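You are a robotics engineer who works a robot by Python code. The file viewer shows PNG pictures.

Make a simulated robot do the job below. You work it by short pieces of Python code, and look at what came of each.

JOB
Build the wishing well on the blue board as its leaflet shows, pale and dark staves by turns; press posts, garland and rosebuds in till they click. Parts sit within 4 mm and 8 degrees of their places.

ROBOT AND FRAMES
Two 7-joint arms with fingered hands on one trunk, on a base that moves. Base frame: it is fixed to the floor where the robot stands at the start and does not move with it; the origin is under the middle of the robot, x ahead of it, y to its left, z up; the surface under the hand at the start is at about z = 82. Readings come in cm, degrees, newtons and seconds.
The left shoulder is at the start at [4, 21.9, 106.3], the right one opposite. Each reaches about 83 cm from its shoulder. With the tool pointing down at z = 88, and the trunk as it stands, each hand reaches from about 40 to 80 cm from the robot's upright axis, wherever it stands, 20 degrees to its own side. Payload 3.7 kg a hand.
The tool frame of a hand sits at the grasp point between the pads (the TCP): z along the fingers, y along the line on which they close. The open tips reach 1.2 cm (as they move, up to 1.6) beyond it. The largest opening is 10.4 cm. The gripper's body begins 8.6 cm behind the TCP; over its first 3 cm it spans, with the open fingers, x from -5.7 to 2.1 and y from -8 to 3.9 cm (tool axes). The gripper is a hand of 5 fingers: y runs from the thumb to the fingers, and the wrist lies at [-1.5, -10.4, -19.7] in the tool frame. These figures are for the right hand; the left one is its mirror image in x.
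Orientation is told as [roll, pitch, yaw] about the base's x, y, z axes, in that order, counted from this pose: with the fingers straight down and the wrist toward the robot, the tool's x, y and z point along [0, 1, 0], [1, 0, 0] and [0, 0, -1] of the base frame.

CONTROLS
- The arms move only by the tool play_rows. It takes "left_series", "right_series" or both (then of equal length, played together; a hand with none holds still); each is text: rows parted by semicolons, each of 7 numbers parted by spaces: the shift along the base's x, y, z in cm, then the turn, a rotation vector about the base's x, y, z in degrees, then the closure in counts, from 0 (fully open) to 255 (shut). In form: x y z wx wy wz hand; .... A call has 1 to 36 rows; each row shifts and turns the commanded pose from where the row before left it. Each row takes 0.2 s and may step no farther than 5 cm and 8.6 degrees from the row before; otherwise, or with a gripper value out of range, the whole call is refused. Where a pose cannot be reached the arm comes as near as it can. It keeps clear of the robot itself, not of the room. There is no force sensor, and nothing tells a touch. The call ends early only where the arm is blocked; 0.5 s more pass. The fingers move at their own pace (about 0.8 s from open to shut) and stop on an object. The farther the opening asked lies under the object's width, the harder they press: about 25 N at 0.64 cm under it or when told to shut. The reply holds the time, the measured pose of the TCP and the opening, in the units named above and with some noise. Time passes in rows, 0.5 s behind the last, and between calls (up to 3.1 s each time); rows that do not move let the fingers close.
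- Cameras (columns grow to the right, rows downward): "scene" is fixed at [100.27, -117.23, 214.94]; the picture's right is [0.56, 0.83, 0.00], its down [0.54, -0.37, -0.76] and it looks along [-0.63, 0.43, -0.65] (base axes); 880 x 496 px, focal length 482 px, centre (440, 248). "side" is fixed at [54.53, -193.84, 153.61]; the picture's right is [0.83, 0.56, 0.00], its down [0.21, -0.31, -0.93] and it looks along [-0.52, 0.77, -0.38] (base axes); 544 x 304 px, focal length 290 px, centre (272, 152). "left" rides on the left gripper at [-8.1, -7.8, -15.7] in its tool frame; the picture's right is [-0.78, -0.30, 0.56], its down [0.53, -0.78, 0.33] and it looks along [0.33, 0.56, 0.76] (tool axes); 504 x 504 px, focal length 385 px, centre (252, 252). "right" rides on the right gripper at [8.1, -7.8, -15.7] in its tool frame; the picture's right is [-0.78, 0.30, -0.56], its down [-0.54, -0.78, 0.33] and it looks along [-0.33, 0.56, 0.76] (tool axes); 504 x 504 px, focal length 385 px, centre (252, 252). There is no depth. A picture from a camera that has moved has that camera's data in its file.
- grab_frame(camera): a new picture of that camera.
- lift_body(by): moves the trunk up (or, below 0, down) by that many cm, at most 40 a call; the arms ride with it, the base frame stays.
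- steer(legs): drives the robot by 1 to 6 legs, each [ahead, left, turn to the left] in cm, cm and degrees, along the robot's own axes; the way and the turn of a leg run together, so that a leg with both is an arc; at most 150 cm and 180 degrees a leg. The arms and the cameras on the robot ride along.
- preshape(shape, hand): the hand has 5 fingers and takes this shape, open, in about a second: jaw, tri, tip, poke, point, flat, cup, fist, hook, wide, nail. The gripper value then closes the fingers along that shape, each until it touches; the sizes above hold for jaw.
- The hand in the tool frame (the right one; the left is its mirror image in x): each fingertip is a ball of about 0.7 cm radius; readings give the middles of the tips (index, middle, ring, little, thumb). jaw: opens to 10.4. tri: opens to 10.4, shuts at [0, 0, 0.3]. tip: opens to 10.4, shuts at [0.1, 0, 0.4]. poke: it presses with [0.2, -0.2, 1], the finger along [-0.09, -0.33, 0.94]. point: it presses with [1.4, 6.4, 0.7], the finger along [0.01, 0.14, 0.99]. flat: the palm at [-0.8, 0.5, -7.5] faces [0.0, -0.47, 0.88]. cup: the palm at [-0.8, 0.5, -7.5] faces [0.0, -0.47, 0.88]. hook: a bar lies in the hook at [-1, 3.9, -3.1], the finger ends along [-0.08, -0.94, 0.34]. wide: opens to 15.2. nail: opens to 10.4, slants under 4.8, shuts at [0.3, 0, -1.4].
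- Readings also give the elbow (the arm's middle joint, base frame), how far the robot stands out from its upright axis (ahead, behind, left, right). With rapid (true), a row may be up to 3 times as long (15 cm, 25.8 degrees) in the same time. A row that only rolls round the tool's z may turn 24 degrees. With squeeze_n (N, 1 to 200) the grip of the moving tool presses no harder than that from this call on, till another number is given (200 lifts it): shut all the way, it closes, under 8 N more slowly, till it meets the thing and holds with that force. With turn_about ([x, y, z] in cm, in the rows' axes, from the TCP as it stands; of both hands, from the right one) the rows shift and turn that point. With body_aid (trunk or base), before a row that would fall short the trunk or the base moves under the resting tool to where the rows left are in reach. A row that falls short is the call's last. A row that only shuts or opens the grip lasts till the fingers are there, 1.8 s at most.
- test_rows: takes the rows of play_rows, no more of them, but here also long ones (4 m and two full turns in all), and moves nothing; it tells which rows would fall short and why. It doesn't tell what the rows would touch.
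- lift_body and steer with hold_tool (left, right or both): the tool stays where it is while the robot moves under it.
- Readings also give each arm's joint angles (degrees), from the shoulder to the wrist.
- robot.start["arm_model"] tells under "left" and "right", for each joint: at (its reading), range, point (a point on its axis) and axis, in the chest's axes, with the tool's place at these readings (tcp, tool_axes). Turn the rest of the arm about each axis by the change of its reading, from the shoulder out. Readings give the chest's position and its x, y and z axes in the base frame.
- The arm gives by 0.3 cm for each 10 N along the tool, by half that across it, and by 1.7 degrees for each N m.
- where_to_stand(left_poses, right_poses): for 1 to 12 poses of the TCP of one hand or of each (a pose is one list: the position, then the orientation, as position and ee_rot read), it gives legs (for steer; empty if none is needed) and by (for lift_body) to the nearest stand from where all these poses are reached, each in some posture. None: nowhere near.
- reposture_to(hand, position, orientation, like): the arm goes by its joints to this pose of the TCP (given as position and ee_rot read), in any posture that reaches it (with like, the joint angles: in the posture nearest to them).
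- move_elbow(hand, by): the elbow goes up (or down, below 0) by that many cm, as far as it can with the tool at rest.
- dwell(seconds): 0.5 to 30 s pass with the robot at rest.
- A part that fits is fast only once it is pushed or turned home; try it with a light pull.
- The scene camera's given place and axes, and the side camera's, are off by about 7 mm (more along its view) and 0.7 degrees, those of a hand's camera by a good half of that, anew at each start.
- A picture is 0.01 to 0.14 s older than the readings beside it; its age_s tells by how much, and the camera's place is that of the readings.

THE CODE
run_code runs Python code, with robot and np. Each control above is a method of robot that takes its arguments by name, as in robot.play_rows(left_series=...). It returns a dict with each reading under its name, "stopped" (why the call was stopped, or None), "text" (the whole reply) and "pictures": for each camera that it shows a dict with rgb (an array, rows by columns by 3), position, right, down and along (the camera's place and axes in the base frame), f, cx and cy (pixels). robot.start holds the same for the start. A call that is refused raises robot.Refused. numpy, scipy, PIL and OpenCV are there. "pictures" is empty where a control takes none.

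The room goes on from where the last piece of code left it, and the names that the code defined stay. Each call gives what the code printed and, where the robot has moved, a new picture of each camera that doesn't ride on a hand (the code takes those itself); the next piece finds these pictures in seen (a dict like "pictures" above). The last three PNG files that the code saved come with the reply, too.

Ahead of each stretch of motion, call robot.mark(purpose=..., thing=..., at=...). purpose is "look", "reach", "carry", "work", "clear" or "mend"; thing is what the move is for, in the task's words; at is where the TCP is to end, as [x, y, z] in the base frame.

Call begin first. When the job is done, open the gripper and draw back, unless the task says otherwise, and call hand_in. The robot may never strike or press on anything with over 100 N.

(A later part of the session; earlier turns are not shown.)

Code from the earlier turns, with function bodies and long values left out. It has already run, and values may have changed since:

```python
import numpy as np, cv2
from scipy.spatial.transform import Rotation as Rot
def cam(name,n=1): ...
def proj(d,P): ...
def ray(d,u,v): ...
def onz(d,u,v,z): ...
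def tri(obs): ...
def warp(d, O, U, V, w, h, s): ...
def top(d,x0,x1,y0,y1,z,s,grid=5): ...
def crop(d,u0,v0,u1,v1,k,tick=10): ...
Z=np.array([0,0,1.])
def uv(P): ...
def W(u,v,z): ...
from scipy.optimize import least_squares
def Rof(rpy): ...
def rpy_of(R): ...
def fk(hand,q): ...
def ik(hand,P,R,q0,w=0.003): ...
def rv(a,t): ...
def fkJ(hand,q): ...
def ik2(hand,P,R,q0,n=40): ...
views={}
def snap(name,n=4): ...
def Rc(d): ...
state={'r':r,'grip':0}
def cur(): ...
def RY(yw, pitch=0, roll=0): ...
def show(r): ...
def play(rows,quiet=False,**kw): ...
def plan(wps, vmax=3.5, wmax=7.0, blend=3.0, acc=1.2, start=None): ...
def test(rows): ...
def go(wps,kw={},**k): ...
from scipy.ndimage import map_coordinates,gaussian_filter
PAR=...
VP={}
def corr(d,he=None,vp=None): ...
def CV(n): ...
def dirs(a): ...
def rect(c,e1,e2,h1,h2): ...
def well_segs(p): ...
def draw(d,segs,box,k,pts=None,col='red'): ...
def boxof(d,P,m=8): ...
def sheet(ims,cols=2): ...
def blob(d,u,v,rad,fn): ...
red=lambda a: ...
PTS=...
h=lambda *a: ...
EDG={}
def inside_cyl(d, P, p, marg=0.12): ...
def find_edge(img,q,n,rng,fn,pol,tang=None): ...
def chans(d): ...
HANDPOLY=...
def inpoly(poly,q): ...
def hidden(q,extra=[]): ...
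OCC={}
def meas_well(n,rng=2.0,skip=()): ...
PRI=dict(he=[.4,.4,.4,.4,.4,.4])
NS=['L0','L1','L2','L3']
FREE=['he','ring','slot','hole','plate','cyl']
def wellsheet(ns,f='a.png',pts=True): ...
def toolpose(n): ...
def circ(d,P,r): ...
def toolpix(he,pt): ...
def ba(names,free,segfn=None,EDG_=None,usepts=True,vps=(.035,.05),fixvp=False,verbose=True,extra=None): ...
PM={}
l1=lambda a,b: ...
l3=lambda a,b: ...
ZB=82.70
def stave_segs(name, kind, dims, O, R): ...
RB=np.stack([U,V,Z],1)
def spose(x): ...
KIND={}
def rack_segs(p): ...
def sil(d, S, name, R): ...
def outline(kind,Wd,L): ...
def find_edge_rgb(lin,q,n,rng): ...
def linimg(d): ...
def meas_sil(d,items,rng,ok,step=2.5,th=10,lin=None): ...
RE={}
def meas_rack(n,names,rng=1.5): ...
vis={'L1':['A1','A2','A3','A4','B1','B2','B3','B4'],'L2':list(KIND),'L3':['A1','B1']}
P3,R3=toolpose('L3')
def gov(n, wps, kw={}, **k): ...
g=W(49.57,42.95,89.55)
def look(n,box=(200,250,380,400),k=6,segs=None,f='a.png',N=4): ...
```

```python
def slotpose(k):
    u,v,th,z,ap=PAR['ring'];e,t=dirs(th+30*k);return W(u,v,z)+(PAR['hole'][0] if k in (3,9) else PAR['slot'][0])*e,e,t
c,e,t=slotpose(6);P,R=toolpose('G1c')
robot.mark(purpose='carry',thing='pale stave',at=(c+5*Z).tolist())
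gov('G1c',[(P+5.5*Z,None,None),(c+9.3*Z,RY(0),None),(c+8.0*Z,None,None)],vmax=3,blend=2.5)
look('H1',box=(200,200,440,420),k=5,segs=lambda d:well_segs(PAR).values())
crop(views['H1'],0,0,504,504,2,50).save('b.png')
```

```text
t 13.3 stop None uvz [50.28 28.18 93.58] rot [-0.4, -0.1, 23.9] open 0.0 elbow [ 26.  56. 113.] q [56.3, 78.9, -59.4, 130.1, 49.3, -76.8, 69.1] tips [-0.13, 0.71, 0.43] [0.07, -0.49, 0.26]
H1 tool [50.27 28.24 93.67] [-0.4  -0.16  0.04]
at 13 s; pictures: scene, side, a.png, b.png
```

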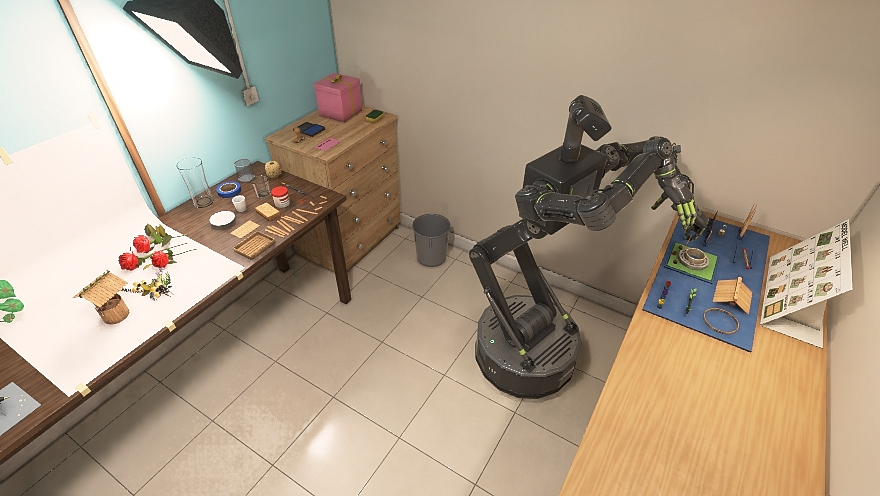

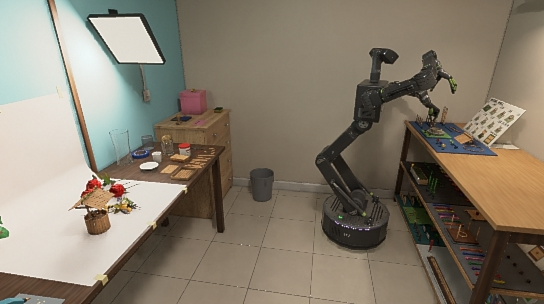

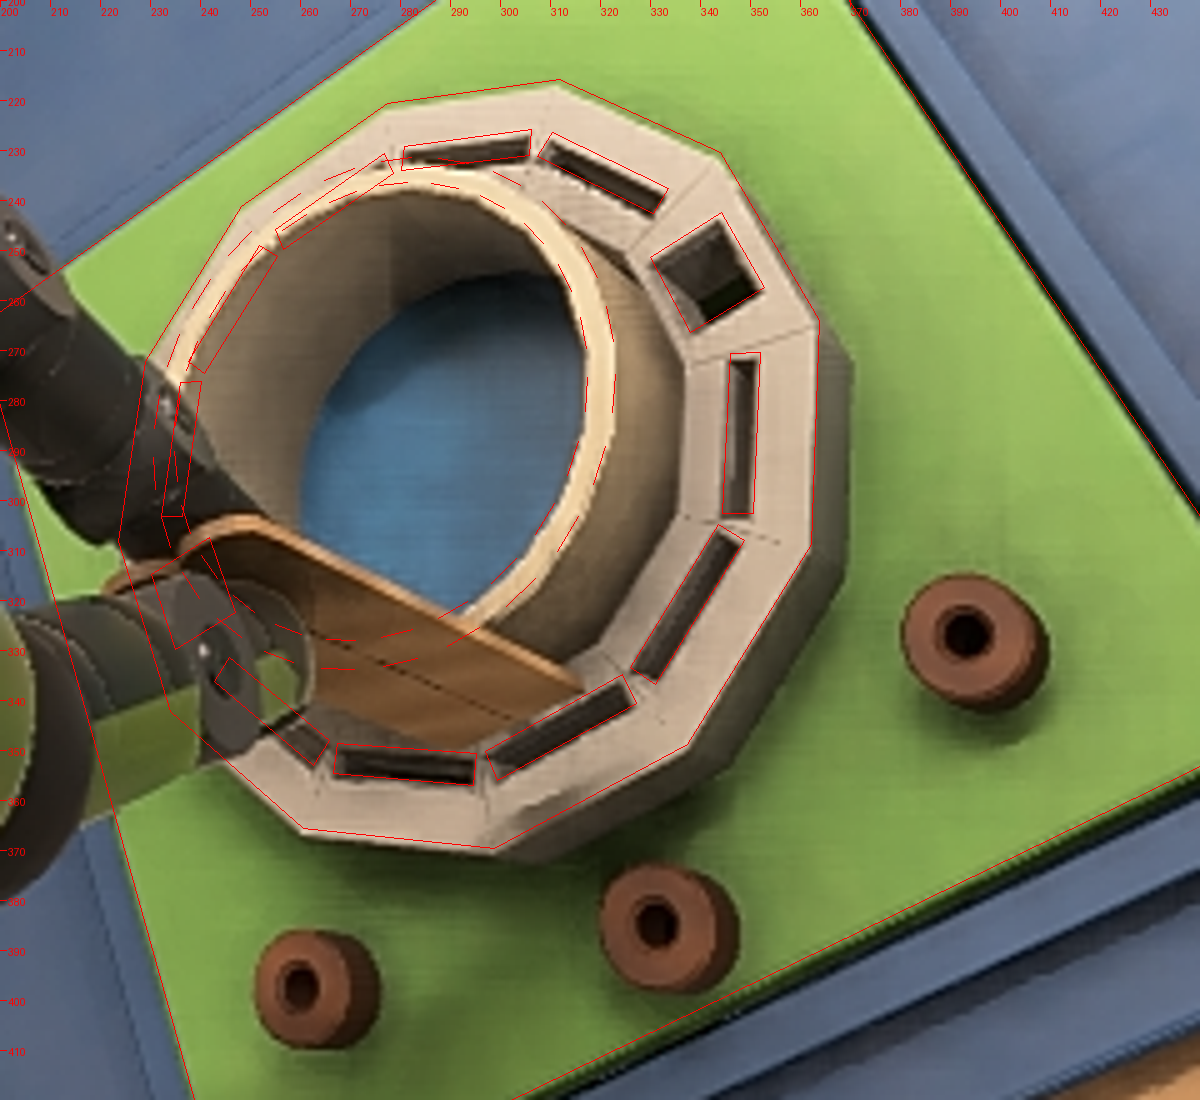

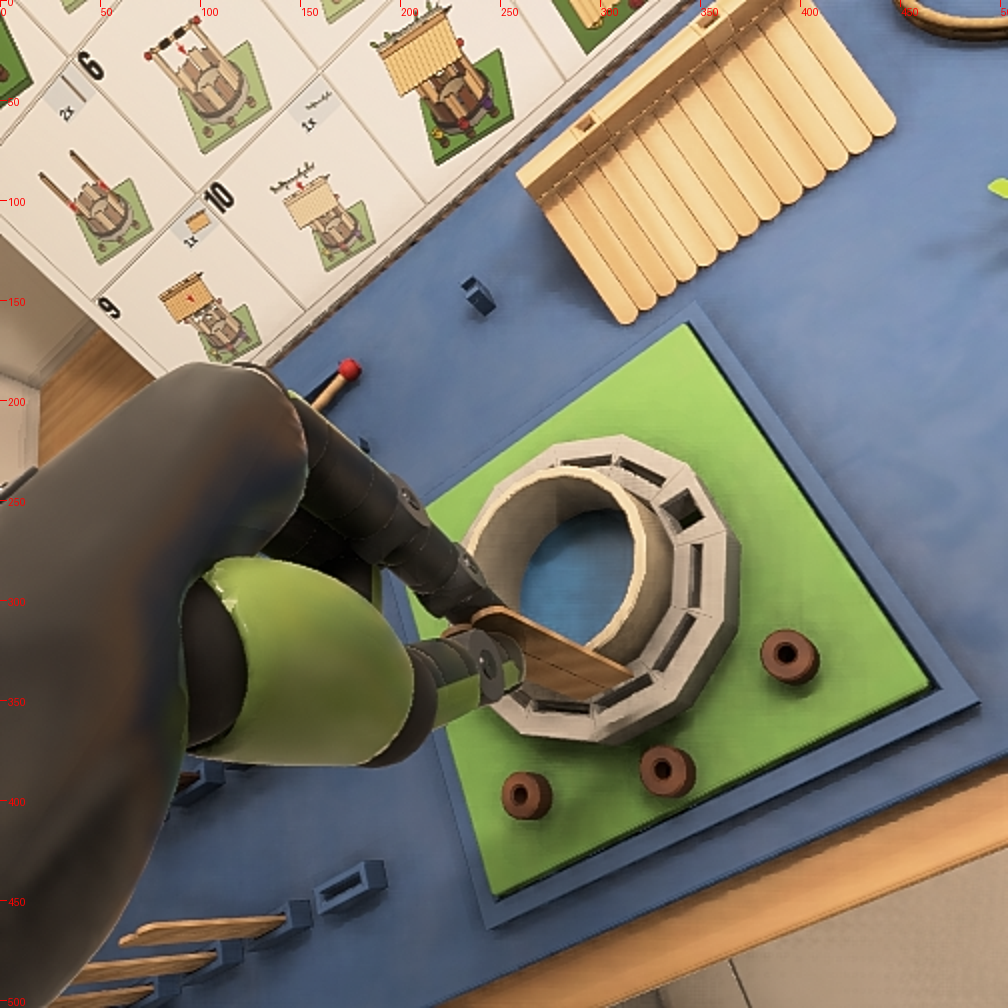

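```python
HANDOPEN=list(HANDPOLY)
HANDPOLY=[(0,230),(60,190),(95,177),(138,178),(203,226),(256,300),(268,335),(258,353),(218,372),(192,388),(95,382),(28,504),(0,504)]
def stavepoly(d,kind,O,R,m=3):
    dm=PAR[kind];q=proj(d,np.array([O+R@[a*dm[1]/2,b*dm[0]/2,z] for a in (-1,1) for b in (-1,1) for z in (0,dm[2])]))
    q=np.concatenate([q+o for o in ([m,0],[-m,0],[0,m],[0,-m])]);return cv2.convexHull(q.astype(np.float32))[:,0].tolist()
PAR['sp']=np.array([1.9,.24,7.5]);PAR['sd']=np.array([1.9,.24,6.65])
THUMB=[(195,322),(215,314),(250,312),(262,322),(267,336),(260,350),(245,358),(195,380)]
def fit_obj(n,segfn,O0,R0,prior,ok,rngs=(4,2,1.3),silfn=None,th=10,verbose=True):
    d=CV(n);lin=linimg(d);x=np.zeros(6)
    pose=lambda x:(O0+x[:3],Rot.from_rotvec(np.radians(x[3:])).as_matrix()@R0)
    for rng in rngs:
        O,R=pose(x);S=segfn(O,R);E=meas_sil(d,silfn(d,S,R) if silfn else sil(d,S,'s',R),rng,ok,step=2,lin=lin,th=th)
        ob=np.array([e[1:] for e in E]);sc=max(.4,rng/4)
        def res(x,raw=False):
            O,R=pose(x);S=segfn(O,R);q=proj(d,np.array([S[e[0]] for e in E]));t=q[:,1]-q[:,0];t/=np.linalg.norm(t,axis=1)[:,None];o=ob[:,:2]-q[:,0]
            e=t[:,0]*o[:,1]-t[:,1]*o[:,0]
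            if raw: return e
            return np.r_[np.sign(e)*np.sqrt(np.log1p((e/sc)**2))*sc*ob[:,2]/.6,prior(O,R)]
        s=least_squares(res,x,diff_step=None,method='lm');x=s.x
    if verbose: print('fit',len(E),'med',np.median(np.abs(res(x,True))).round(2),'sd',np.sqrt(np.diag(np.linalg.inv(s.jac.T@s.jac))).round(2))
    return (*pose(x),E)
def ang(R,Rref): return np.degrees(Rot.from_matrix(Rref.T@R).as_rotvec())
def stave_in_rack(n,nm):
    kind=KIND[nm];O0,R0=spose(PAR[nm])
    pr=lambda O,R:np.r_[(O-O0)/[.08,.08,.01],ang(R,RB)/[1.5,3,3]]
    O,R,E=fit_obj(n,lambda O,R:stave_segs('s',kind,PAR[kind],O,R),O0,R0,pr,lambda P,q:P[2]>ZB+1.4 and not inpoly(THUMB,q))
    Pt,Rt=toolpose(n);print('in rack',uv(O).round(2),ang(R,RB).round(1));return Rt.T@(O-Pt),Rt.T@R
def stave_held(n,kind,H,init=None,rngs=(4,2,1.3)):
    Pt,Rt=toolpose(n);Op,Rp=Pt+Rt@H[0],Rt@H[1];pl=Rp.T@(Pt+Rt@[0,0,.35]-Op)
    O0,R0=(Op,Rp) if init is None else init
    pr=lambda O,R:np.r_[Rp.T@(O+R@pl-(Op+Rp@pl))/[.05,.06,.03],ang(R,Rp)/[3,3,4]]
    O,R,E=fit_obj(n,lambda O,R:stave_segs('s',kind,PAR[kind],O,R),O0,R0,pr,lambda P,q:not inpoly(THUMB,q),rngs=rngs)
    return O,R,E
H=stave_in_rack('G1c','A1');print(H[0].round(2))
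O,R,E=stave_held('H1','sp',H)
OCC['H1']=[stavepoly(CV('H1'),'sp',O,R)]
NS.append('H1');PTS['potL']['H1']=(260.2,397);PTS['potM']['H1']=(331,385);PTS['ballR']['H1']=blob(views['H1'],175,184,8,red)
for rng in (1.5,1.2):
    meas_well('H1',rng);Q=ba(NS,FREE,verbose=rng<1.3)
def report(n,k,O,R,E,kind,f='a.png'):
    c,e,t=slotpose(k);Rs=np.stack([e,t,Z],1)
    if e@R[:,0]<0: Rs=np.stack([-e,-t,Z],1)
    print('bottom rel slot (ahead,left,up)',(Rs.T@(O-c)).round(2),'angles',ang(R,Rs).round(1))
    d=CV(n);S=stave_segs('s',kind,PAR[kind],O,R);ws=well_segs(PAR)
    if f: draw(d,[(A,B) for _,A,B,_ in sil(d,S,'s',R)]+[ws['slot',k,j] for j in range(4)],(210,285,350,375),8,[e[1:3] for e in E]).save(f)
    return Rs
H=stave_in_rack('G1c','A1');O,R,E=stave_held('H1','sp',H);Rs=report('H1',6,O,R,E,'sp')
```

```text
fit 40 med 0.29 sd [0.03 0.07 0.01 0.58 0.33 1.02]
in rack [49.45 42.97 82.7 ] [0.3 1.1 1. ]
[-0.08 -0.01  6.79]
fit 63 med 0.34 sd [0.01 0.03 0.03 0.34 0.15 0.73]
he [ 0.526 -0.106 -0.232 -0.009  0.598  0.172] +- [0.066 0.07  0.211 0.103 0.076 0.112]
ring [5.4722e+01 2.8187e+01 7.4000e-02 8.5625e+01 5.5560e+00] +- [0.099 0.096 0.153 0.193 0.01 ]
slot [4.567 2.195 0.418] +- [0.008 0.017 0.006]
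hole [4.609 1.09  1.323] +- [0.015 0.025 0.019]
plate [54.729 28.175  0.146 83.923  8.101] +- [0.099 0.097 0.14  0.197 0.015]
cyl [87.561  3.633  3.254] +- [0.202 0.029 0.034]
L0 [-0.012  0.017  0.015  0.024 -0.003 -0.   ] 325 0.07 {'potL': [-0.8, -0.3]}
L1 [-0.033  0.025 -0.006  0.013  0.033  0.017] 291 0.07 {'lbl': [-0.6, 1.8]}
L2 [ 0.044 -0.027 -0.011 -0.041 -0.032  0.009] 262 0.09 {'lbr': [-0.1, 1.1]}
L3 [-0.021  0.006 -0.014  0.     0.009 -0.013] 274 0.1 {'lbl': [0.5, -1.2]}
H1 [ 0.023 -0.019  0.016 -0.001 -0.004 -0.016] 369 0.09 {}
{'ballR': [74.1, 36.07, 83.83], 'ballL': [71.56, 47.34, 83.71], 'potL': [48.96, 33.31, 85.04], 'potM': [47.6, 28.19, 85.03], 'gBL': [62.78, 36.36, 83.79], 'gBR': [62.91, 20.03, 83.73], 'lbl': [81.53, 48.93, 82.54], 'lbr': [80.94, 7.8, 82.58], 'bFL': [44.39, 63.76, 82.83]}
fit 39 med 0.28 sd [0.03 0.07 0.01 0.58 0.33 1.01]
in rack [49.45 42.98 82.7 ] [0.3 1.1 1.1]
fit 62 med 0.33 sd [0.01 0.03 0.03 0.34 0.15 0.73]
bottom rel slot (ahead,left,up) [-0.1  -0.2   1.28] angles [-1.5  2.7 -4.5]
at 13 s; pictures: a.png
```

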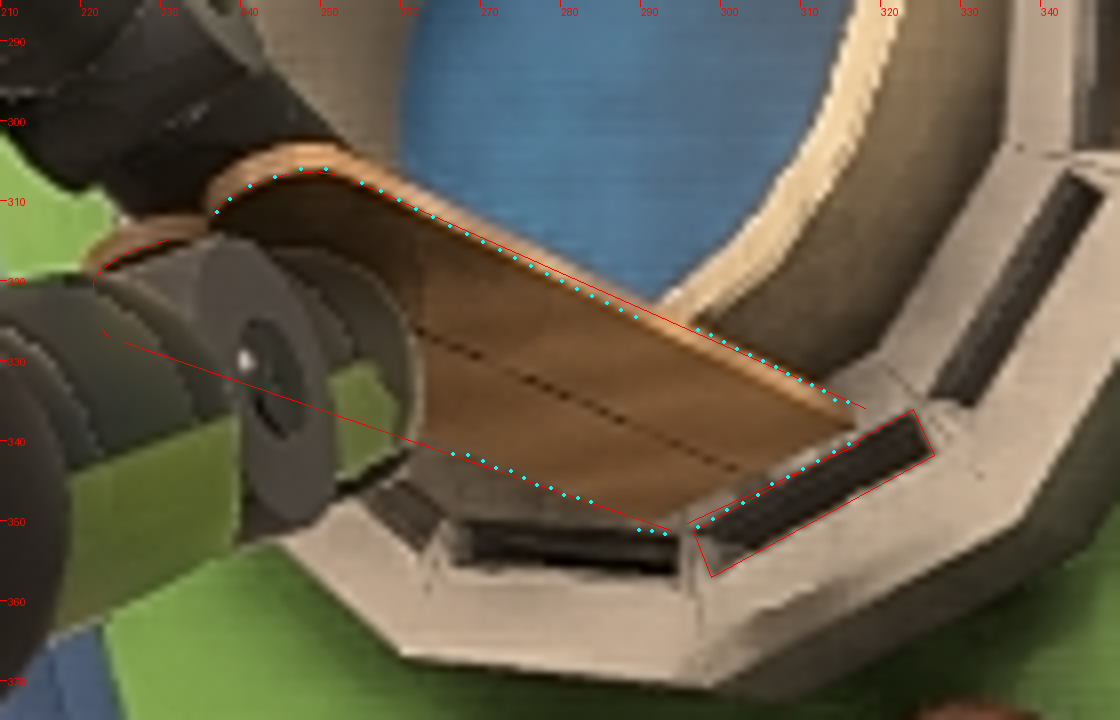

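```python
def wood(d):
    a=d['rgb'].astype(float);return 255*(a[...,0]-a[...,2]+1.0*(a[...,0]-a[...,1]))/(a.sum(2)+90)
def stave_segs(name,kind,dims,O,R):
    S={}
    for i,(a,b) in enumerate(outline(kind,dims[0],dims[2])):
        for s in (-1,1): S[name,i,s]=tuple(O+R@[s*dims[1]/2,x,z] for x,z in (a,b))
    S['seam',name]=(O+R@[-dims[1]/2,0,.2],O+R@[-dims[1]/2,0,dims[2]-1])
    return S
def find_line(img,q,n,rng):
    s=np.arange(-rng-1.5,rng+1.51,0.25);pr=0
    for o in (-2,-1,0,1,2):
        pts=q+s[:,None]*n+o*np.array([-n[1],n[0]])-0.5
        pr=pr+map_coordinates(img,[pts[:,1],pts[:,0]],order=1,mode='nearest')/5
    g=np.minimum(pr[12:],pr[:-12])-pr[6:-6];g2=(pr[12:]+pr[:-12])/2-pr[6:-6];sc=s[6:-6];i=np.argmax(g)
    if i<1 or i>len(g)-2 or g[i]<2: return None
    lo,hi=max(0,i-3),min(len(g),i+4);w=np.clip(g2[lo:hi]-.4*g2[i],0,None);return q+n*(w@sc[lo:hi]/w.sum()),g[i]
def meas_pol(d,items,rng,ok,img,th,step=2):
    out=[]
    for key,A,B,nrm in items:
        qa,qb=proj(d,np.array([A,B]));L=np.linalg.norm(qb-qa);t=(qb-qa)/L;nn=np.array([-t[1],t[0]]);m=max(1,int(L/step))
        if nrm is not None and (proj(d,A+.1*nrm)-qa)@nn<0: nn=-nn
        for f in (np.arange(m)+.5)/m:
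            P=A+(B-A)*f;q=proj(d,P)
            if not ok(P,q): continue
            e=find_line(d['rgb'][...,0].astype(float),q,nn,rng) if nrm is None else find_edge(img,q,nn,rng,None,-1)
            if e and (nrm is None or e[1]>th): out.append((key,e[0][0],e[0][1],1 if L>step else .6))
    return out
def stave_items(d,S,R): return sil(d,S,'s',R)+[(('seam','s'),*S['seam','s'],None)]
def fit_obj(n,segfn,O0,R0,prior,ok,rngs=(4,2,1.3),items=stave_items,th=6,verbose=True,chan=wood):
    d=CV(n);img=chan(d);x=np.zeros(6)
    pose=lambda x:(O0+x[:3],Rot.from_rotvec(np.radians(x[3:])).as_matrix()@R0)
    for rng in rngs:
        O,R=pose(x);S=segfn(O,R);E=meas_pol(d,items(d,S,R),rng,ok,img,th)
        ob=np.array([e[1:] for e in E]);sc=max(.4,rng/3)
        def res(x,raw=False):
            O,R=pose(x);S=segfn(O,R);q=proj(d,np.array([S[e[0]] for e in E]));t=q[:,1]-q[:,0];t/=np.linalg.norm(t,axis=1)[:,None];o=ob[:,:2]-q[:,0]
            e=t[:,0]*o[:,1]-t[:,1]*o[:,0]
            if raw: return e
            return np.r_[np.sign(e)*np.sqrt(np.log1p((e/sc)**2))*sc*ob[:,2]/.6,prior(O,R)]
        jac=lambda x:np.stack([(res(x+1e-4*e)-res(x))/1e-4 for e in np.eye(6)],1)
        s=least_squares(res,x,jac=jac,method='lm',max_nfev=30);x=s.x
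    if verbose: print('fit',len(E),'med',np.median(np.abs(res(x,True))).round(2),'sd',np.sqrt(np.diag(np.linalg.inv(s.jac.T@s.jac))).round(2))
    return (*pose(x),E)
ZB=82.74
H=stave_in_rack('G1c','A1');O,R,E=stave_held('H1','sp',H);Rs=report('H1',6,O,R,E,'sp')
w=wood(views['H1']);dd=dict(rgb=np.clip(w*2.2+30,0,255).astype(np.uint8)[...,None].repeat(3,2));crop(dd,210,285,350,375,8).save('b.png')
```

```text
fit 55 med 0.08 sd [0.03 0.07 0.01 0.57 0.35 0.91]
in rack [49.4  42.99 82.74] [2.2 1.2 2.7]
fit 88 med 0.3 sd [0.01 0.03 0.03 0.31 0.17 0.83]
bottom rel slot (ahead,left,up) [ 0.01 -0.09  1.32] angles [ 1.2  1.4 -1.3]
at 13 s; pictures: a.png, b.png
```

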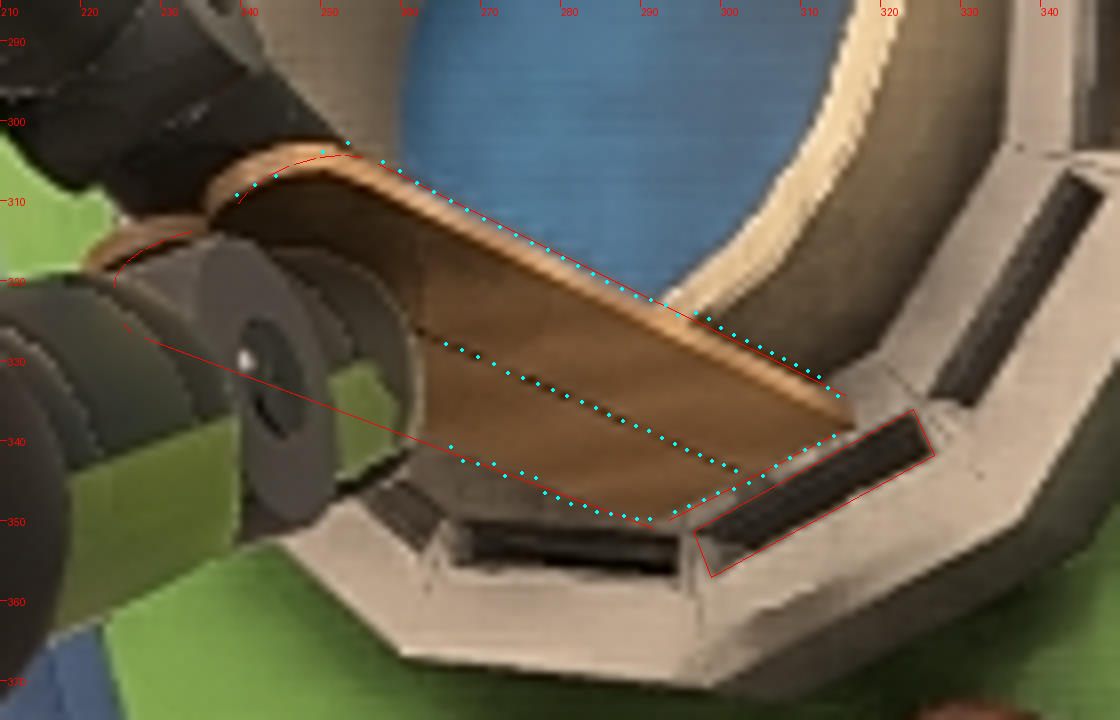

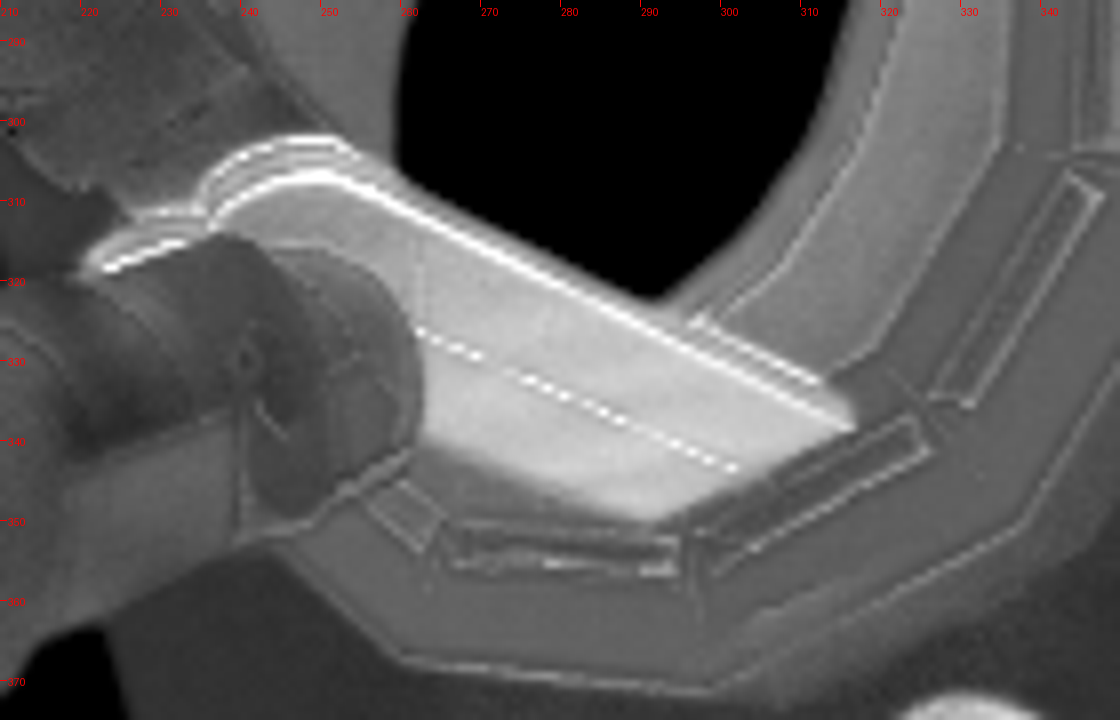

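```python
def meas_pol(d,items,rng,ok,imgs,th,step=2):
    out=[]
    for key,A,B,nrm,mode in items:
        qa,qb=proj(d,np.array([A,B]));L=np.linalg.norm(qb-qa);t=(qb-qa)/L;nn=np.array([-t[1],t[0]]);m=max(1,int(L/step))
        if nrm is not None and (proj(d,A+.1*nrm)-qa)@nn<0: nn=-nn
        for f in (np.arange(m)+.5)/m:
            P=A+(B-A)*f;q=proj(d,P)
            if not ok(P,q): continue
            if mode=='line': e=find_line(imgs['red'],q,nn,rng)
            else: e=find_edge(imgs[mode[0]],q,nn,rng,None,mode[1])
            if e and (mode=='line' or e[1]>th): out.append((key,e[0][0],e[0][1],mode[2] if mode!='line' else 1))
    return out
def stave_items(d,S,R):
    out=[(('seam','s'),*S['seam','s'],None,'line')]
    for key,(A,B) in S.items():
        if key[0]!='s': continue
        nrm=np.cross(B-A,R[:,0]);nrm/=np.linalg.norm(nrm);c=d['position']-A;vis=c@nrm/np.linalg.norm(c)
        if key[1]>2:
            if vis>.25: out.append((key,A,B,nrm,('red',1 if key[2]==-1 else -1,1)))
        elif key[1]==1: out.append((key,A,B,nrm,('red',1,.6) if key[2]==-1 else ('wood',-1,.25)))
        elif key[2]==-1: out.append((key,A,B,nrm,('wood',-1,.7 if key[1]==0 else 1)))
    return out
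def fit_obj(n,segfn,O0,R0,prior,ok,rngs=(4,2,1.3),items=None,th=6,verbose=True):
    items=items or stave_items
    d=CV(n);imgs=chans(d);imgs['wood']=wood(d);x=np.zeros(6)
    pose=lambda x:(O0+x[:3],Rot.from_rotvec(np.radians(x[3:])).as_matrix()@R0)
    for rng in rngs:
        O,R=pose(x);S=segfn(O,R);E=meas_pol(d,items(d,S,R),rng,ok,imgs,th)
        ob=np.array([e[1:] for e in E]);sc=max(.4,rng/3)
        def res(x,raw=False):
            O,R=pose(x);S=segfn(O,R);q=proj(d,np.array([S[e[0]] for e in E]));t=q[:,1]-q[:,0];t/=np.linalg.norm(t,axis=1)[:,None];o=ob[:,:2]-q[:,0]
            e=t[:,0]*o[:,1]-t[:,1]*o[:,0]
            if raw: return e
            return np.r_[np.sign(e)*np.sqrt(np.log1p((e/sc)**2))*sc*ob[:,2]/.6,prior(O,R)]
        def jac(x):
            f0=res(x);return np.stack([(res(x+1e-4*e)-f0)/1e-4 for e in np.eye(6)],1)
        s=least_squares(res,x,jac=jac,method='lm',max_nfev=30);x=s.x
    if verbose: print('fit',len(E),'med',np.median(np.abs(res(x,True))).round(2),'sd',np.sqrt(np.diag(np.linalg.inv(s.jac.T@s.jac))).round(2))
    return (*pose(x),E)
def stave_in_rack(n,nm,zs=.01,rngs=(5,3,2,1.3)):
    kind=KIND[nm];O0,R0=spose(PAR[nm])
    pr=lambda O,R:np.r_[(O-O0)/[.06,.06,zs],ang(R,RB)/[1.5,3,3]]
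    O,R,E=fit_obj(n,lambda O,R:stave_segs('s',kind,PAR[kind],O,R),O0,R0,pr,lambda P,q:P[2]>ZB+1.4 and not inpoly(THUMB,q),rngs=rngs)
    Pt,Rt=toolpose(n);print('in rack',uv(O).round(2),ang(R,RB).round(1));d=CV(n);S=stave_segs('s',kind,PAR[kind],O,R)
    state['im']=draw(d,[it[1:3] for it in stave_items(d,S,R)],(210,285,350,375),6,[e[1:3] for e in E]);return Rt.T@(O-Pt),Rt.T@R
def report(n,k,O,R,E,kind,f='a.png'):
    c,e,t=slotpose(k);Rs=np.stack([e,t,Z],1)
    if e@R[:,0]<0: Rs=np.stack([-e,-t,Z],1)
    print('bottom rel slot (ahead,left,up)',(Rs.T@(O-c)).round(2),'angles',ang(R,Rs).round(1))
    d=CV(n);S=stave_segs('s',kind,PAR[kind],O,R);ws=well_segs(PAR)
    state['im2']=draw(d,[it[1:3] for it in stave_items(d,S,R)]+[ws['slot',k,j] for j in range(4)],(210,285,350,375),6,[e[1:3] for e in E])
    if f: state['im2'].save(f)
    return Rs
stave_in_rack('G1','A1');i0=state['im']
H=stave_in_rack('G1c','A1');O,R,E=stave_held('H1','sp',H);Rs=report('H1',6,O,R,E,'sp')
sheet([i0,state['im'],state['im2']]).save('a.png')
```

```text
fit 83 med 0.18 sd [0.03 0.05 0.01 0.46 0.32 1.08]
in rack [49.41 43.01 82.74] [1.5 0.9 1.7]
fit 88 med 0.19 sd [0.03 0.05 0.01 0.46 0.29 0.98]
in rack [49.42 43.01 82.74] [1.1 2.6 2.2]
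fit 129 med 0.12 sd [0.01 0.03 0.03 0.28 0.14 0.73]
bottom rel slot (ahead,left,up) [ 0.02 -0.07  1.32] angles [ 0.2  3.1 -2.4]
at 13 s; pictures: a.png
```

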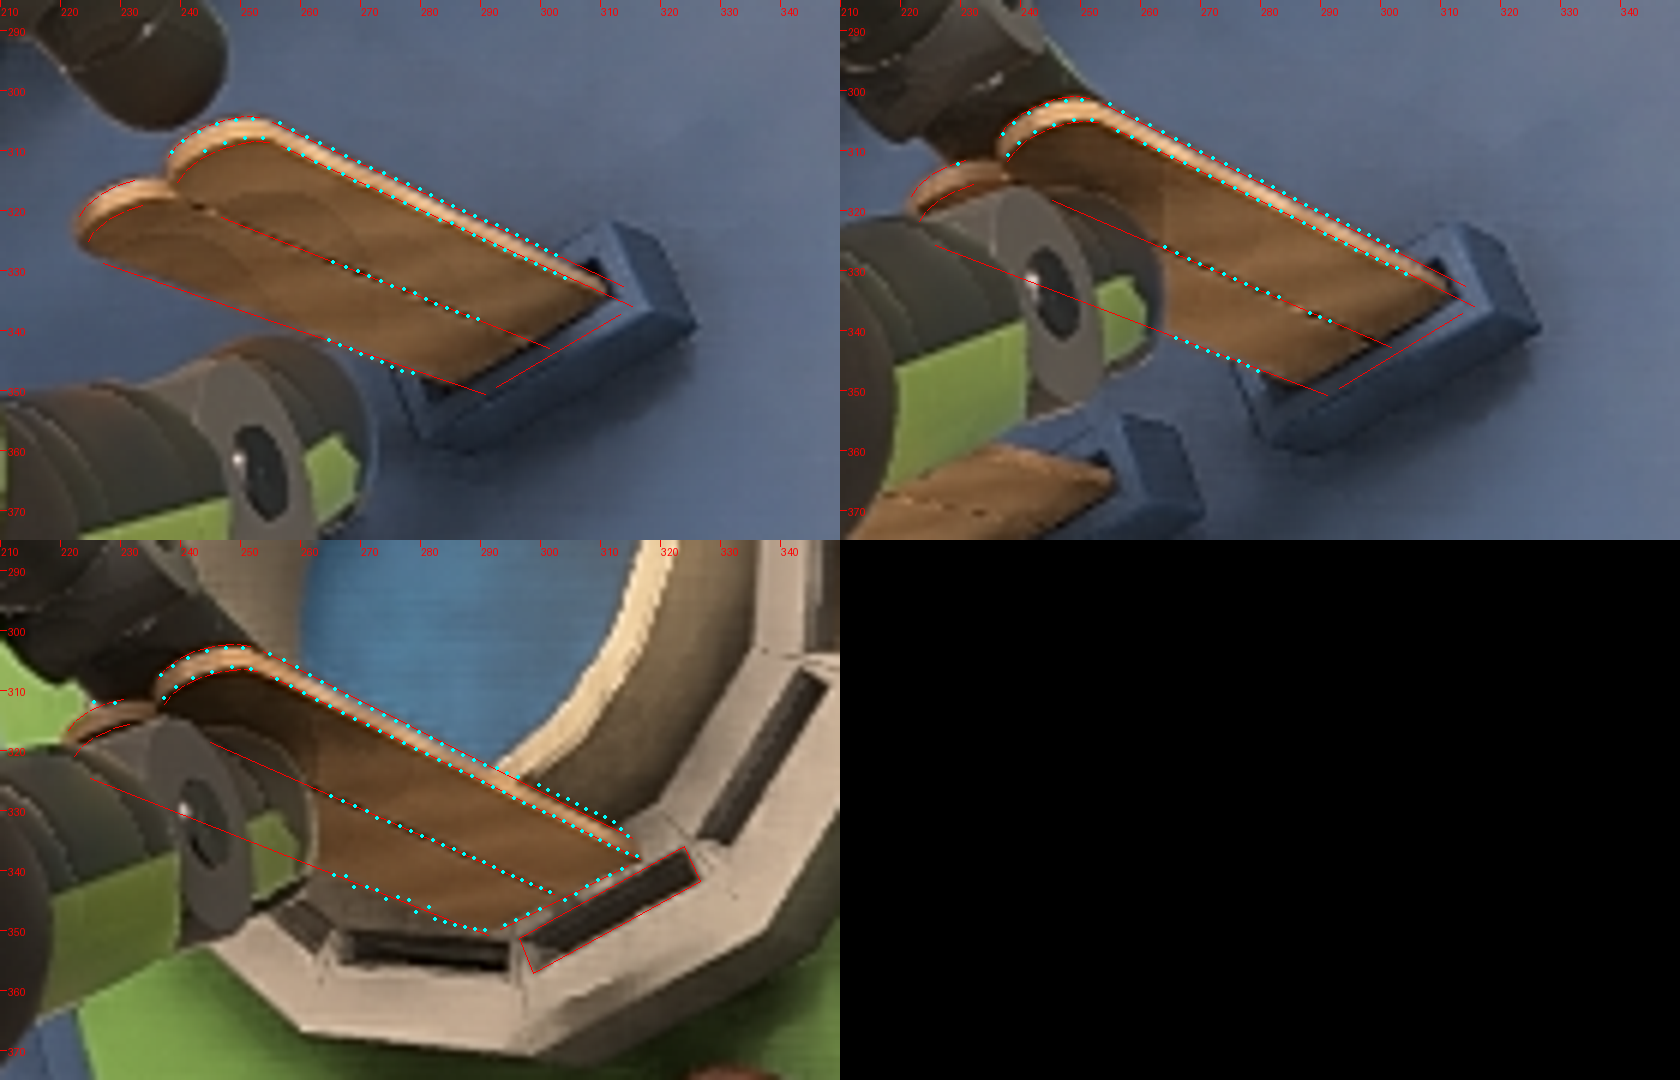

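```python
def rack_items(d,nm):
    O,R=spose(PAR[nm]);S=stave_segs('s',KIND[nm],PAR[KIND[nm]],O,R)
    return [(((nm,)+k[1:] if k[0]=='s' else ('seam',nm)),*rest) for k,*rest in stave_items(d,S,R)]
def meas_rack(n,names,rng=1.3):
    d=CV(n);imgs=chans(d);imgs['wood']=wood(d);RE[n]=[]
    for nm in names: RE[n]+=meas_pol(d,rack_items(d,nm),rng,lambda P,q:P[2]>ZB+1.4 and 3<q.min() and q.max()<501 and not (n=='G1' and q[1]>339 and q[0]<272),imgs,6)
for n in ('G1','G1c'):
    meas_well(n,2);print(n,len(EDG[n]))
crop(views['G1'],0,0,504,504,2,50).save('a.png')
NS+=['G1'];Q=ba(NS,FREE,verbose=False);print(VP['G1'].round(3),PAR['he'].round(3))
for nm in ('A1','B1'): PM[nm][2:]=0;PRI[nm]=np.array([.3,.3,.15,.15,1])
for it in range(2):
    for n,l in (('L3',['A1','B1']),('G1',['A1','B1'])): meas_rack(n,l)
    ba(['L3','G1'],['sp','A1','B1'],rack_segs,RE,usepts=False,fixvp=True,verbose=it==1)
VP['G1c']=VP['G1']
stave_in_rack('G1','A1')
H=stave_in_rack('G1c','A1');O,R,E=stave_held('H1','sp',H);Rs=report('H1',6,O,R,E,'sp',f='b.png')
```

```text
G1 297
G1c 292
[ 0.019  0.023  0.048 -0.015 -0.028  0.019] [ 0.511 -0.114 -0.227 -0.048  0.636  0.121]
sp [1.932 0.196 7.51 ] +- [0.017 0.013 0.058]
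A1 [49.457 42.946  0.177  0.137  0.655] +- [0.032 0.029 0.139 0.14  0.616]
B1 [57.429 42.975  0.322  0.156  0.448] +- [0.058 0.029 0.121 0.143 0.7  ]
L3 [-0.037 -0.003 -0.032  0.006  0.025 -0.023] 192 0.21 {}
G1 [ 0.019  0.023  0.048 -0.015 -0.028  0.019] 198 0.33 {}
fit 85 med 0.21 sd [0.03 0.05 0.01 0.46 0.31 1.05]
in rack [49.39 43.01 82.74] [0.9 1.7 1.1]
fit 78 med 0.22 sd [0.03 0.05 0.01 0.54 0.32 1.06]
in rack [49.4  43.01 82.74] [1.  2.7 1. ]
fit 126 med 0.12 sd [0.01 0.03 0.03 0.26 0.12 0.71]
bottom rel slot (ahead,left,up) [ 0.   -0.05  1.32] angles [ 0.   3.3 -3. ]
at 13 s; pictures: a.png, b.png
```

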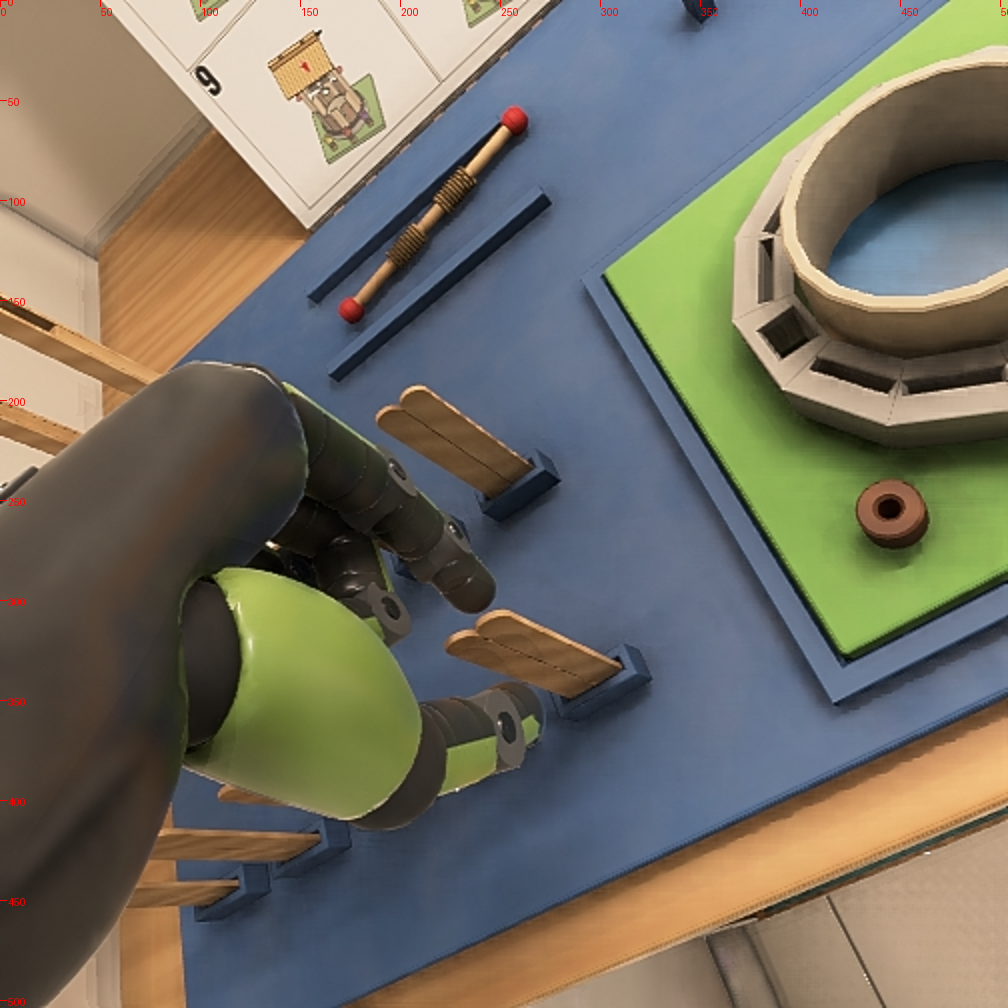

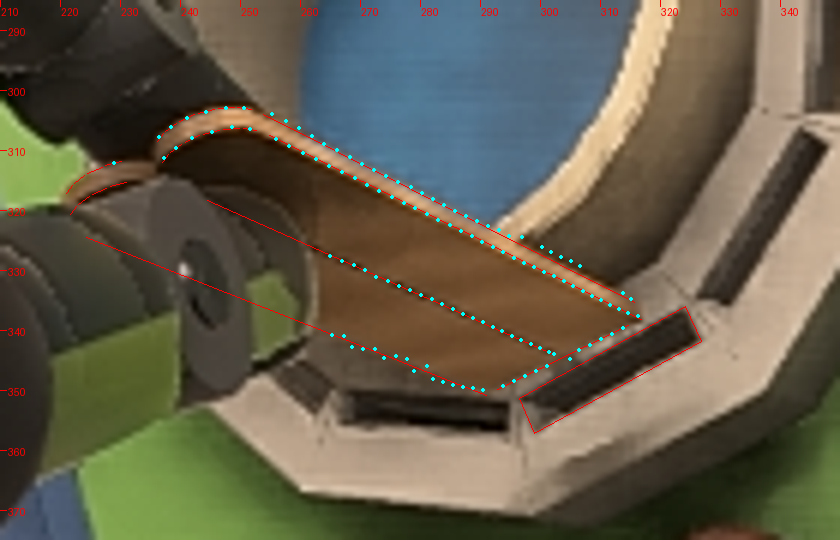

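```python
def tool_for(n,O,R,Ot,Rs,frac=1.0):
    Pt,Rt=toolpose(n);dR=Rot.from_rotvec(Rot.from_matrix(Rs@R.T).as_rotvec()*frac).as_matrix()
    return Ot-dR@(O-Pt),dR@Rt
def rel(n,O,R): Pt,Rt=toolpose(n);return Rt.T@(O-Pt),Rt.T@R
def refit_view(n,occ,skip=()):
    OCC[n]=occ
    for rng in (2,1.2):
        meas_well(n,rng,skip);ba([n],[],usepts=False,verbose=False,vps=(.06,.06))
    print('vp',VP[n].round(3),len(EDG[n]))
H1=rel('H1',O,R);c,e,t=slotpose(6)
P,Rr=tool_for('H1',O,R,c+.2*Z,Rs,.8)
gov('H1',[(P,Rr,None)],vmax=.6)
look('H1b',f=None)
Pt,Rt=toolpose('H1b');refit_view('H1b',[stavepoly(CV('H1b'),'sp',Pt+Rt@H1[0],Rt@H1[1])])
O,R,E=stave_held('H1b','sp',H1,rngs=(2,1.3));Rs=report('H1b',6,O,R,E,'sp')
```

```text
t 14.1 stop None uvz [49.88 28.26 92.5 ] rot [-0.5, -2.6, 26.3] open 0.0 elbow [ 25.  56. 112.] q [53.8, 79.3, -60.8, 132.6, 43.0, -76.6, 74.9] tips [-0.13, 0.71, 0.43] [0.07, -0.49, 0.26]
H1b tool [49.88 28.17 92.48] [-0.54 -2.56  2.34]
vp [-0.041  0.141  0.122  0.055 -0.02  -0.003] 332
fit 127 med 0.1 sd [0.01 0.03 0.03 0.26 0.13 0.71]
bottom rel slot (ahead,left,up) [-0.17 -0.06  0.26] angles [-0.9  1.5 -0.7]
at 14 s; pictures: scene, side, a.png
```

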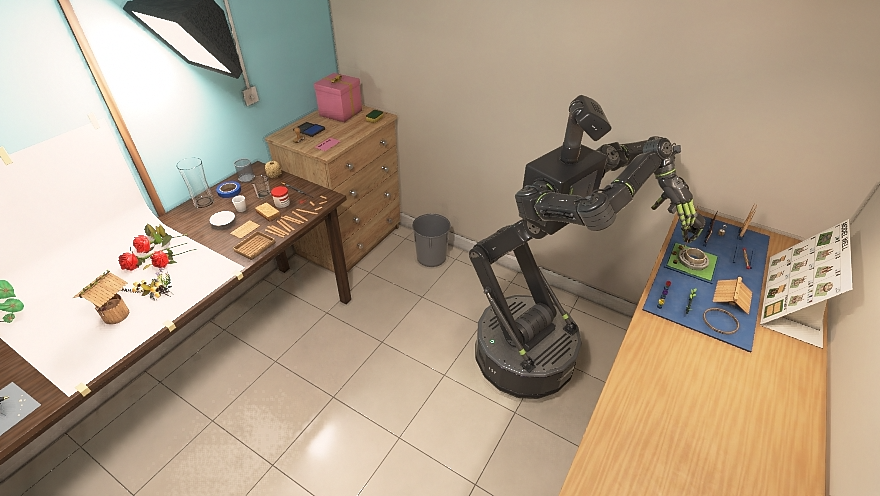

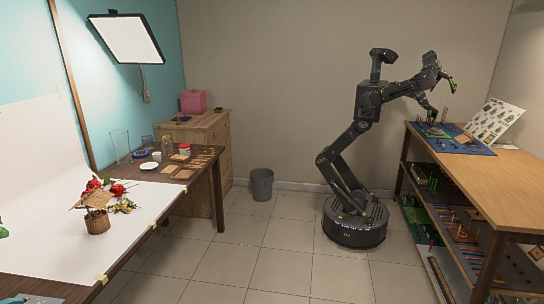

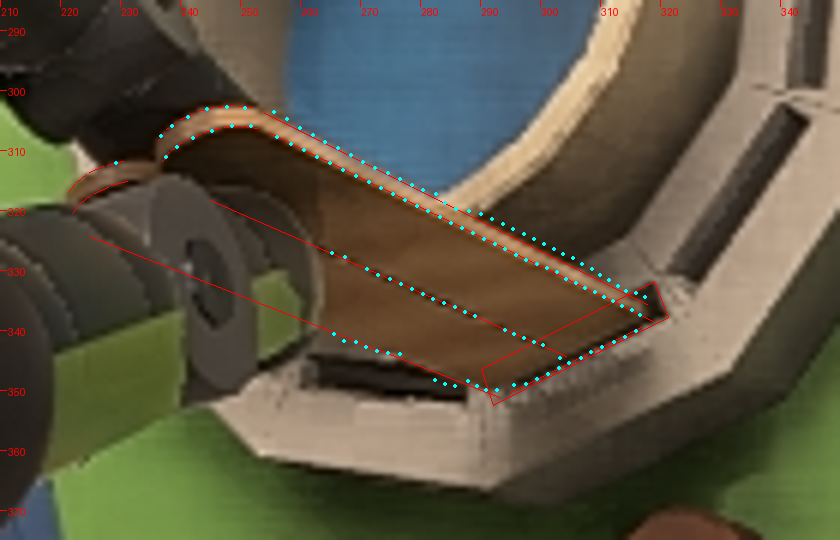

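```python
Pt,Rt=toolpose('H1b');print(uv(Pt).round(2));O,R=Pt+Rt@H1[0],Rt@H1[1];Rs=report('H1b',6,O,R,[],'sp',f=None)
sheet([crop(views['H1'],270,315,335,365,12),crop(views['H1b'],270,315,335,365,12),state['im2']]).save('a.png')
```

```text
[49.9  28.32 92.6 ]
bottom rel slot (ahead,left,up) [-0.08  0.07  0.26] angles [-0.   0.8 -0.7]
at 14 s; pictures: a.png
```

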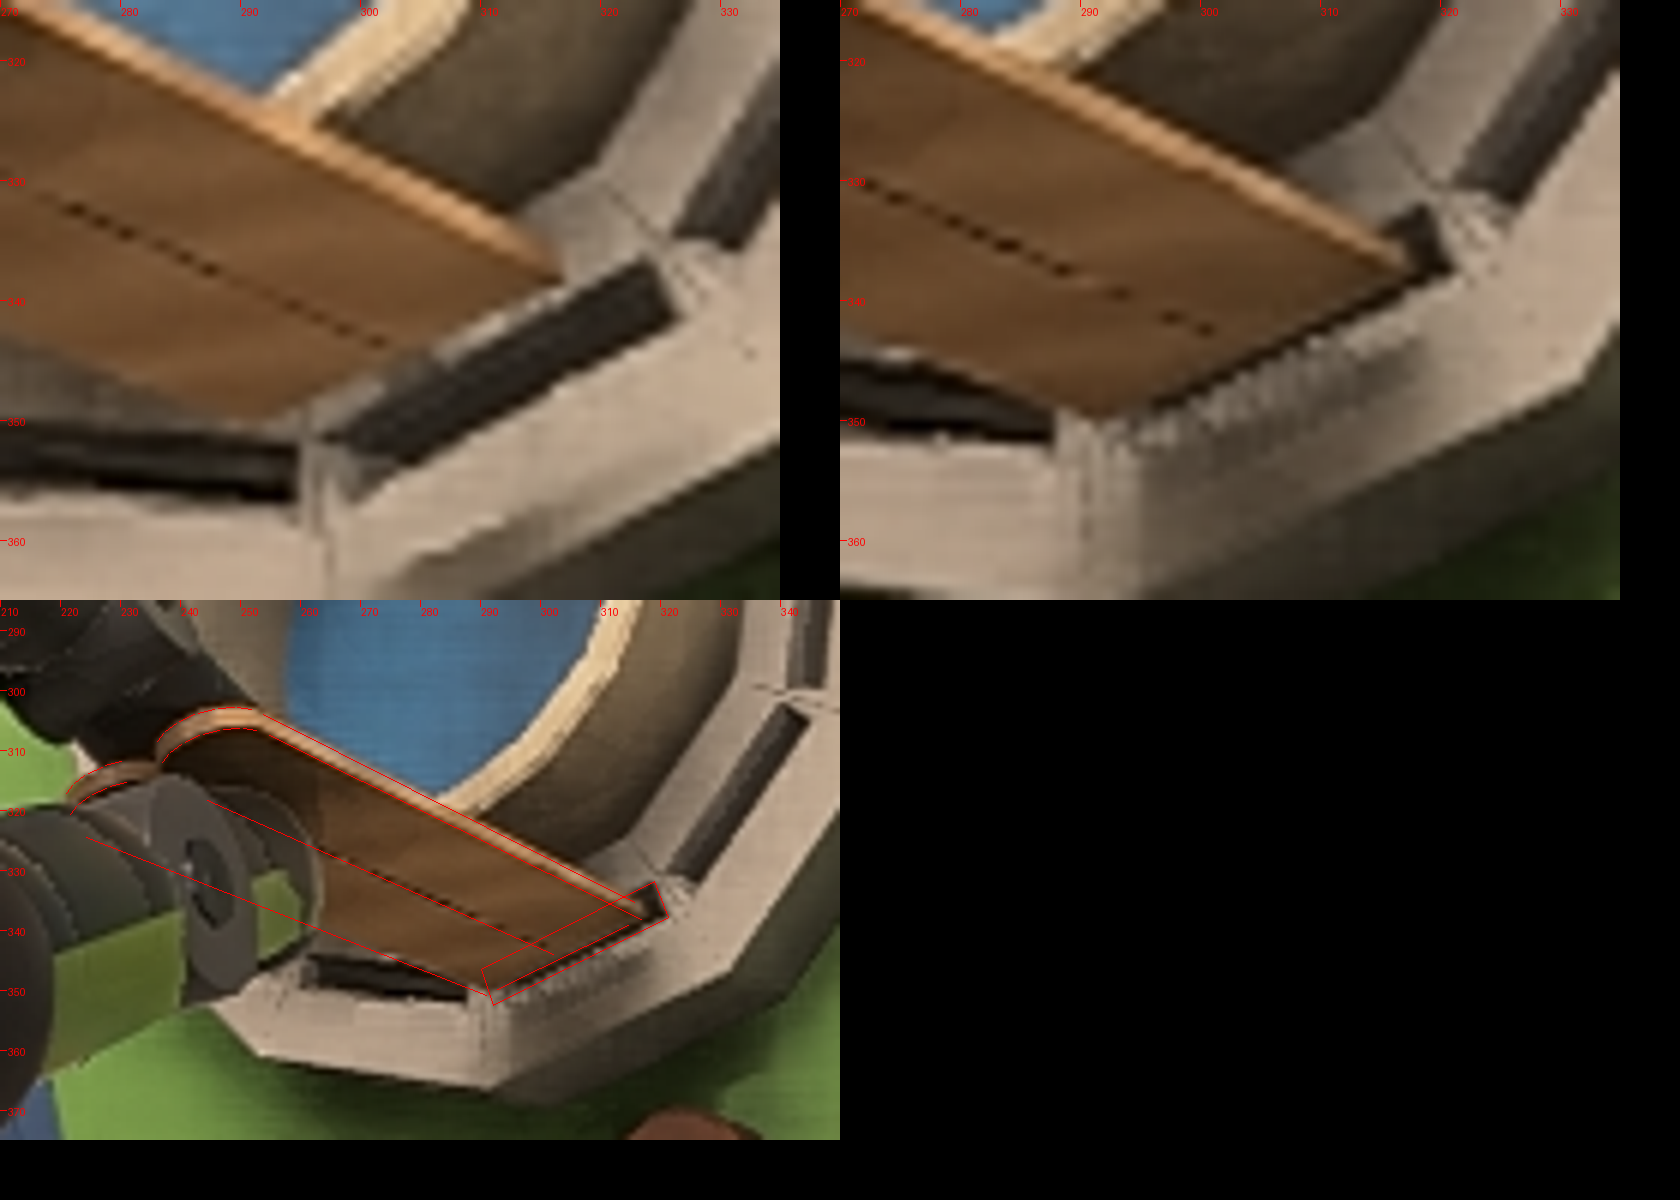

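```python
def rows_xyz(steps,g=None): return [np.r_[s,0,0,0,state['grip'] if g is None else g] for s in steps]
robot.mark(purpose='carry',thing='pale stave',at=(Pt-1.9*Z).tolist())
play(rows_xyz([W(.08,-.07,-.03),-.2*Z,-.4*Z,-.55*Z,-.5*Z,-.25*Z]))
look('I1',f=None)
Pt,Rt=toolpose('I1');refit_view('I1',[stavepoly(CV('I1'),'sp',Pt+Rt@H1[0],Rt@H1[1])])
Pt,Rt=toolpose('I1');O,R=Pt+Rt@H1[0],Rt@H1[1];Rs=report('I1',6,O,R,[],'sp')
```

```text
t 15.5 stop None uvz [49.94 28.18 90.55] rot [-0.2, -2.9, 26.2] open 0.0 elbow [ 25.  55. 112.] q [51.2, 78.5, -62.4, 131.7, 38.9, -74.8, 76.5] tips [-0.13, 0.71, 0.43] [0.07, -0.49, 0.26]
I1 tool [50.06 28.08 90.59] [-0.22 -2.94  2.32]
vp [-0.101  0.105  0.029  0.013  0.009 -0.014] 321
bottom rel slot (ahead,left,up) [ 0.07  0.   -1.72] angles [ 0.3  0.5 -0.7]
at 16 s; pictures: scene, side, a.png
```

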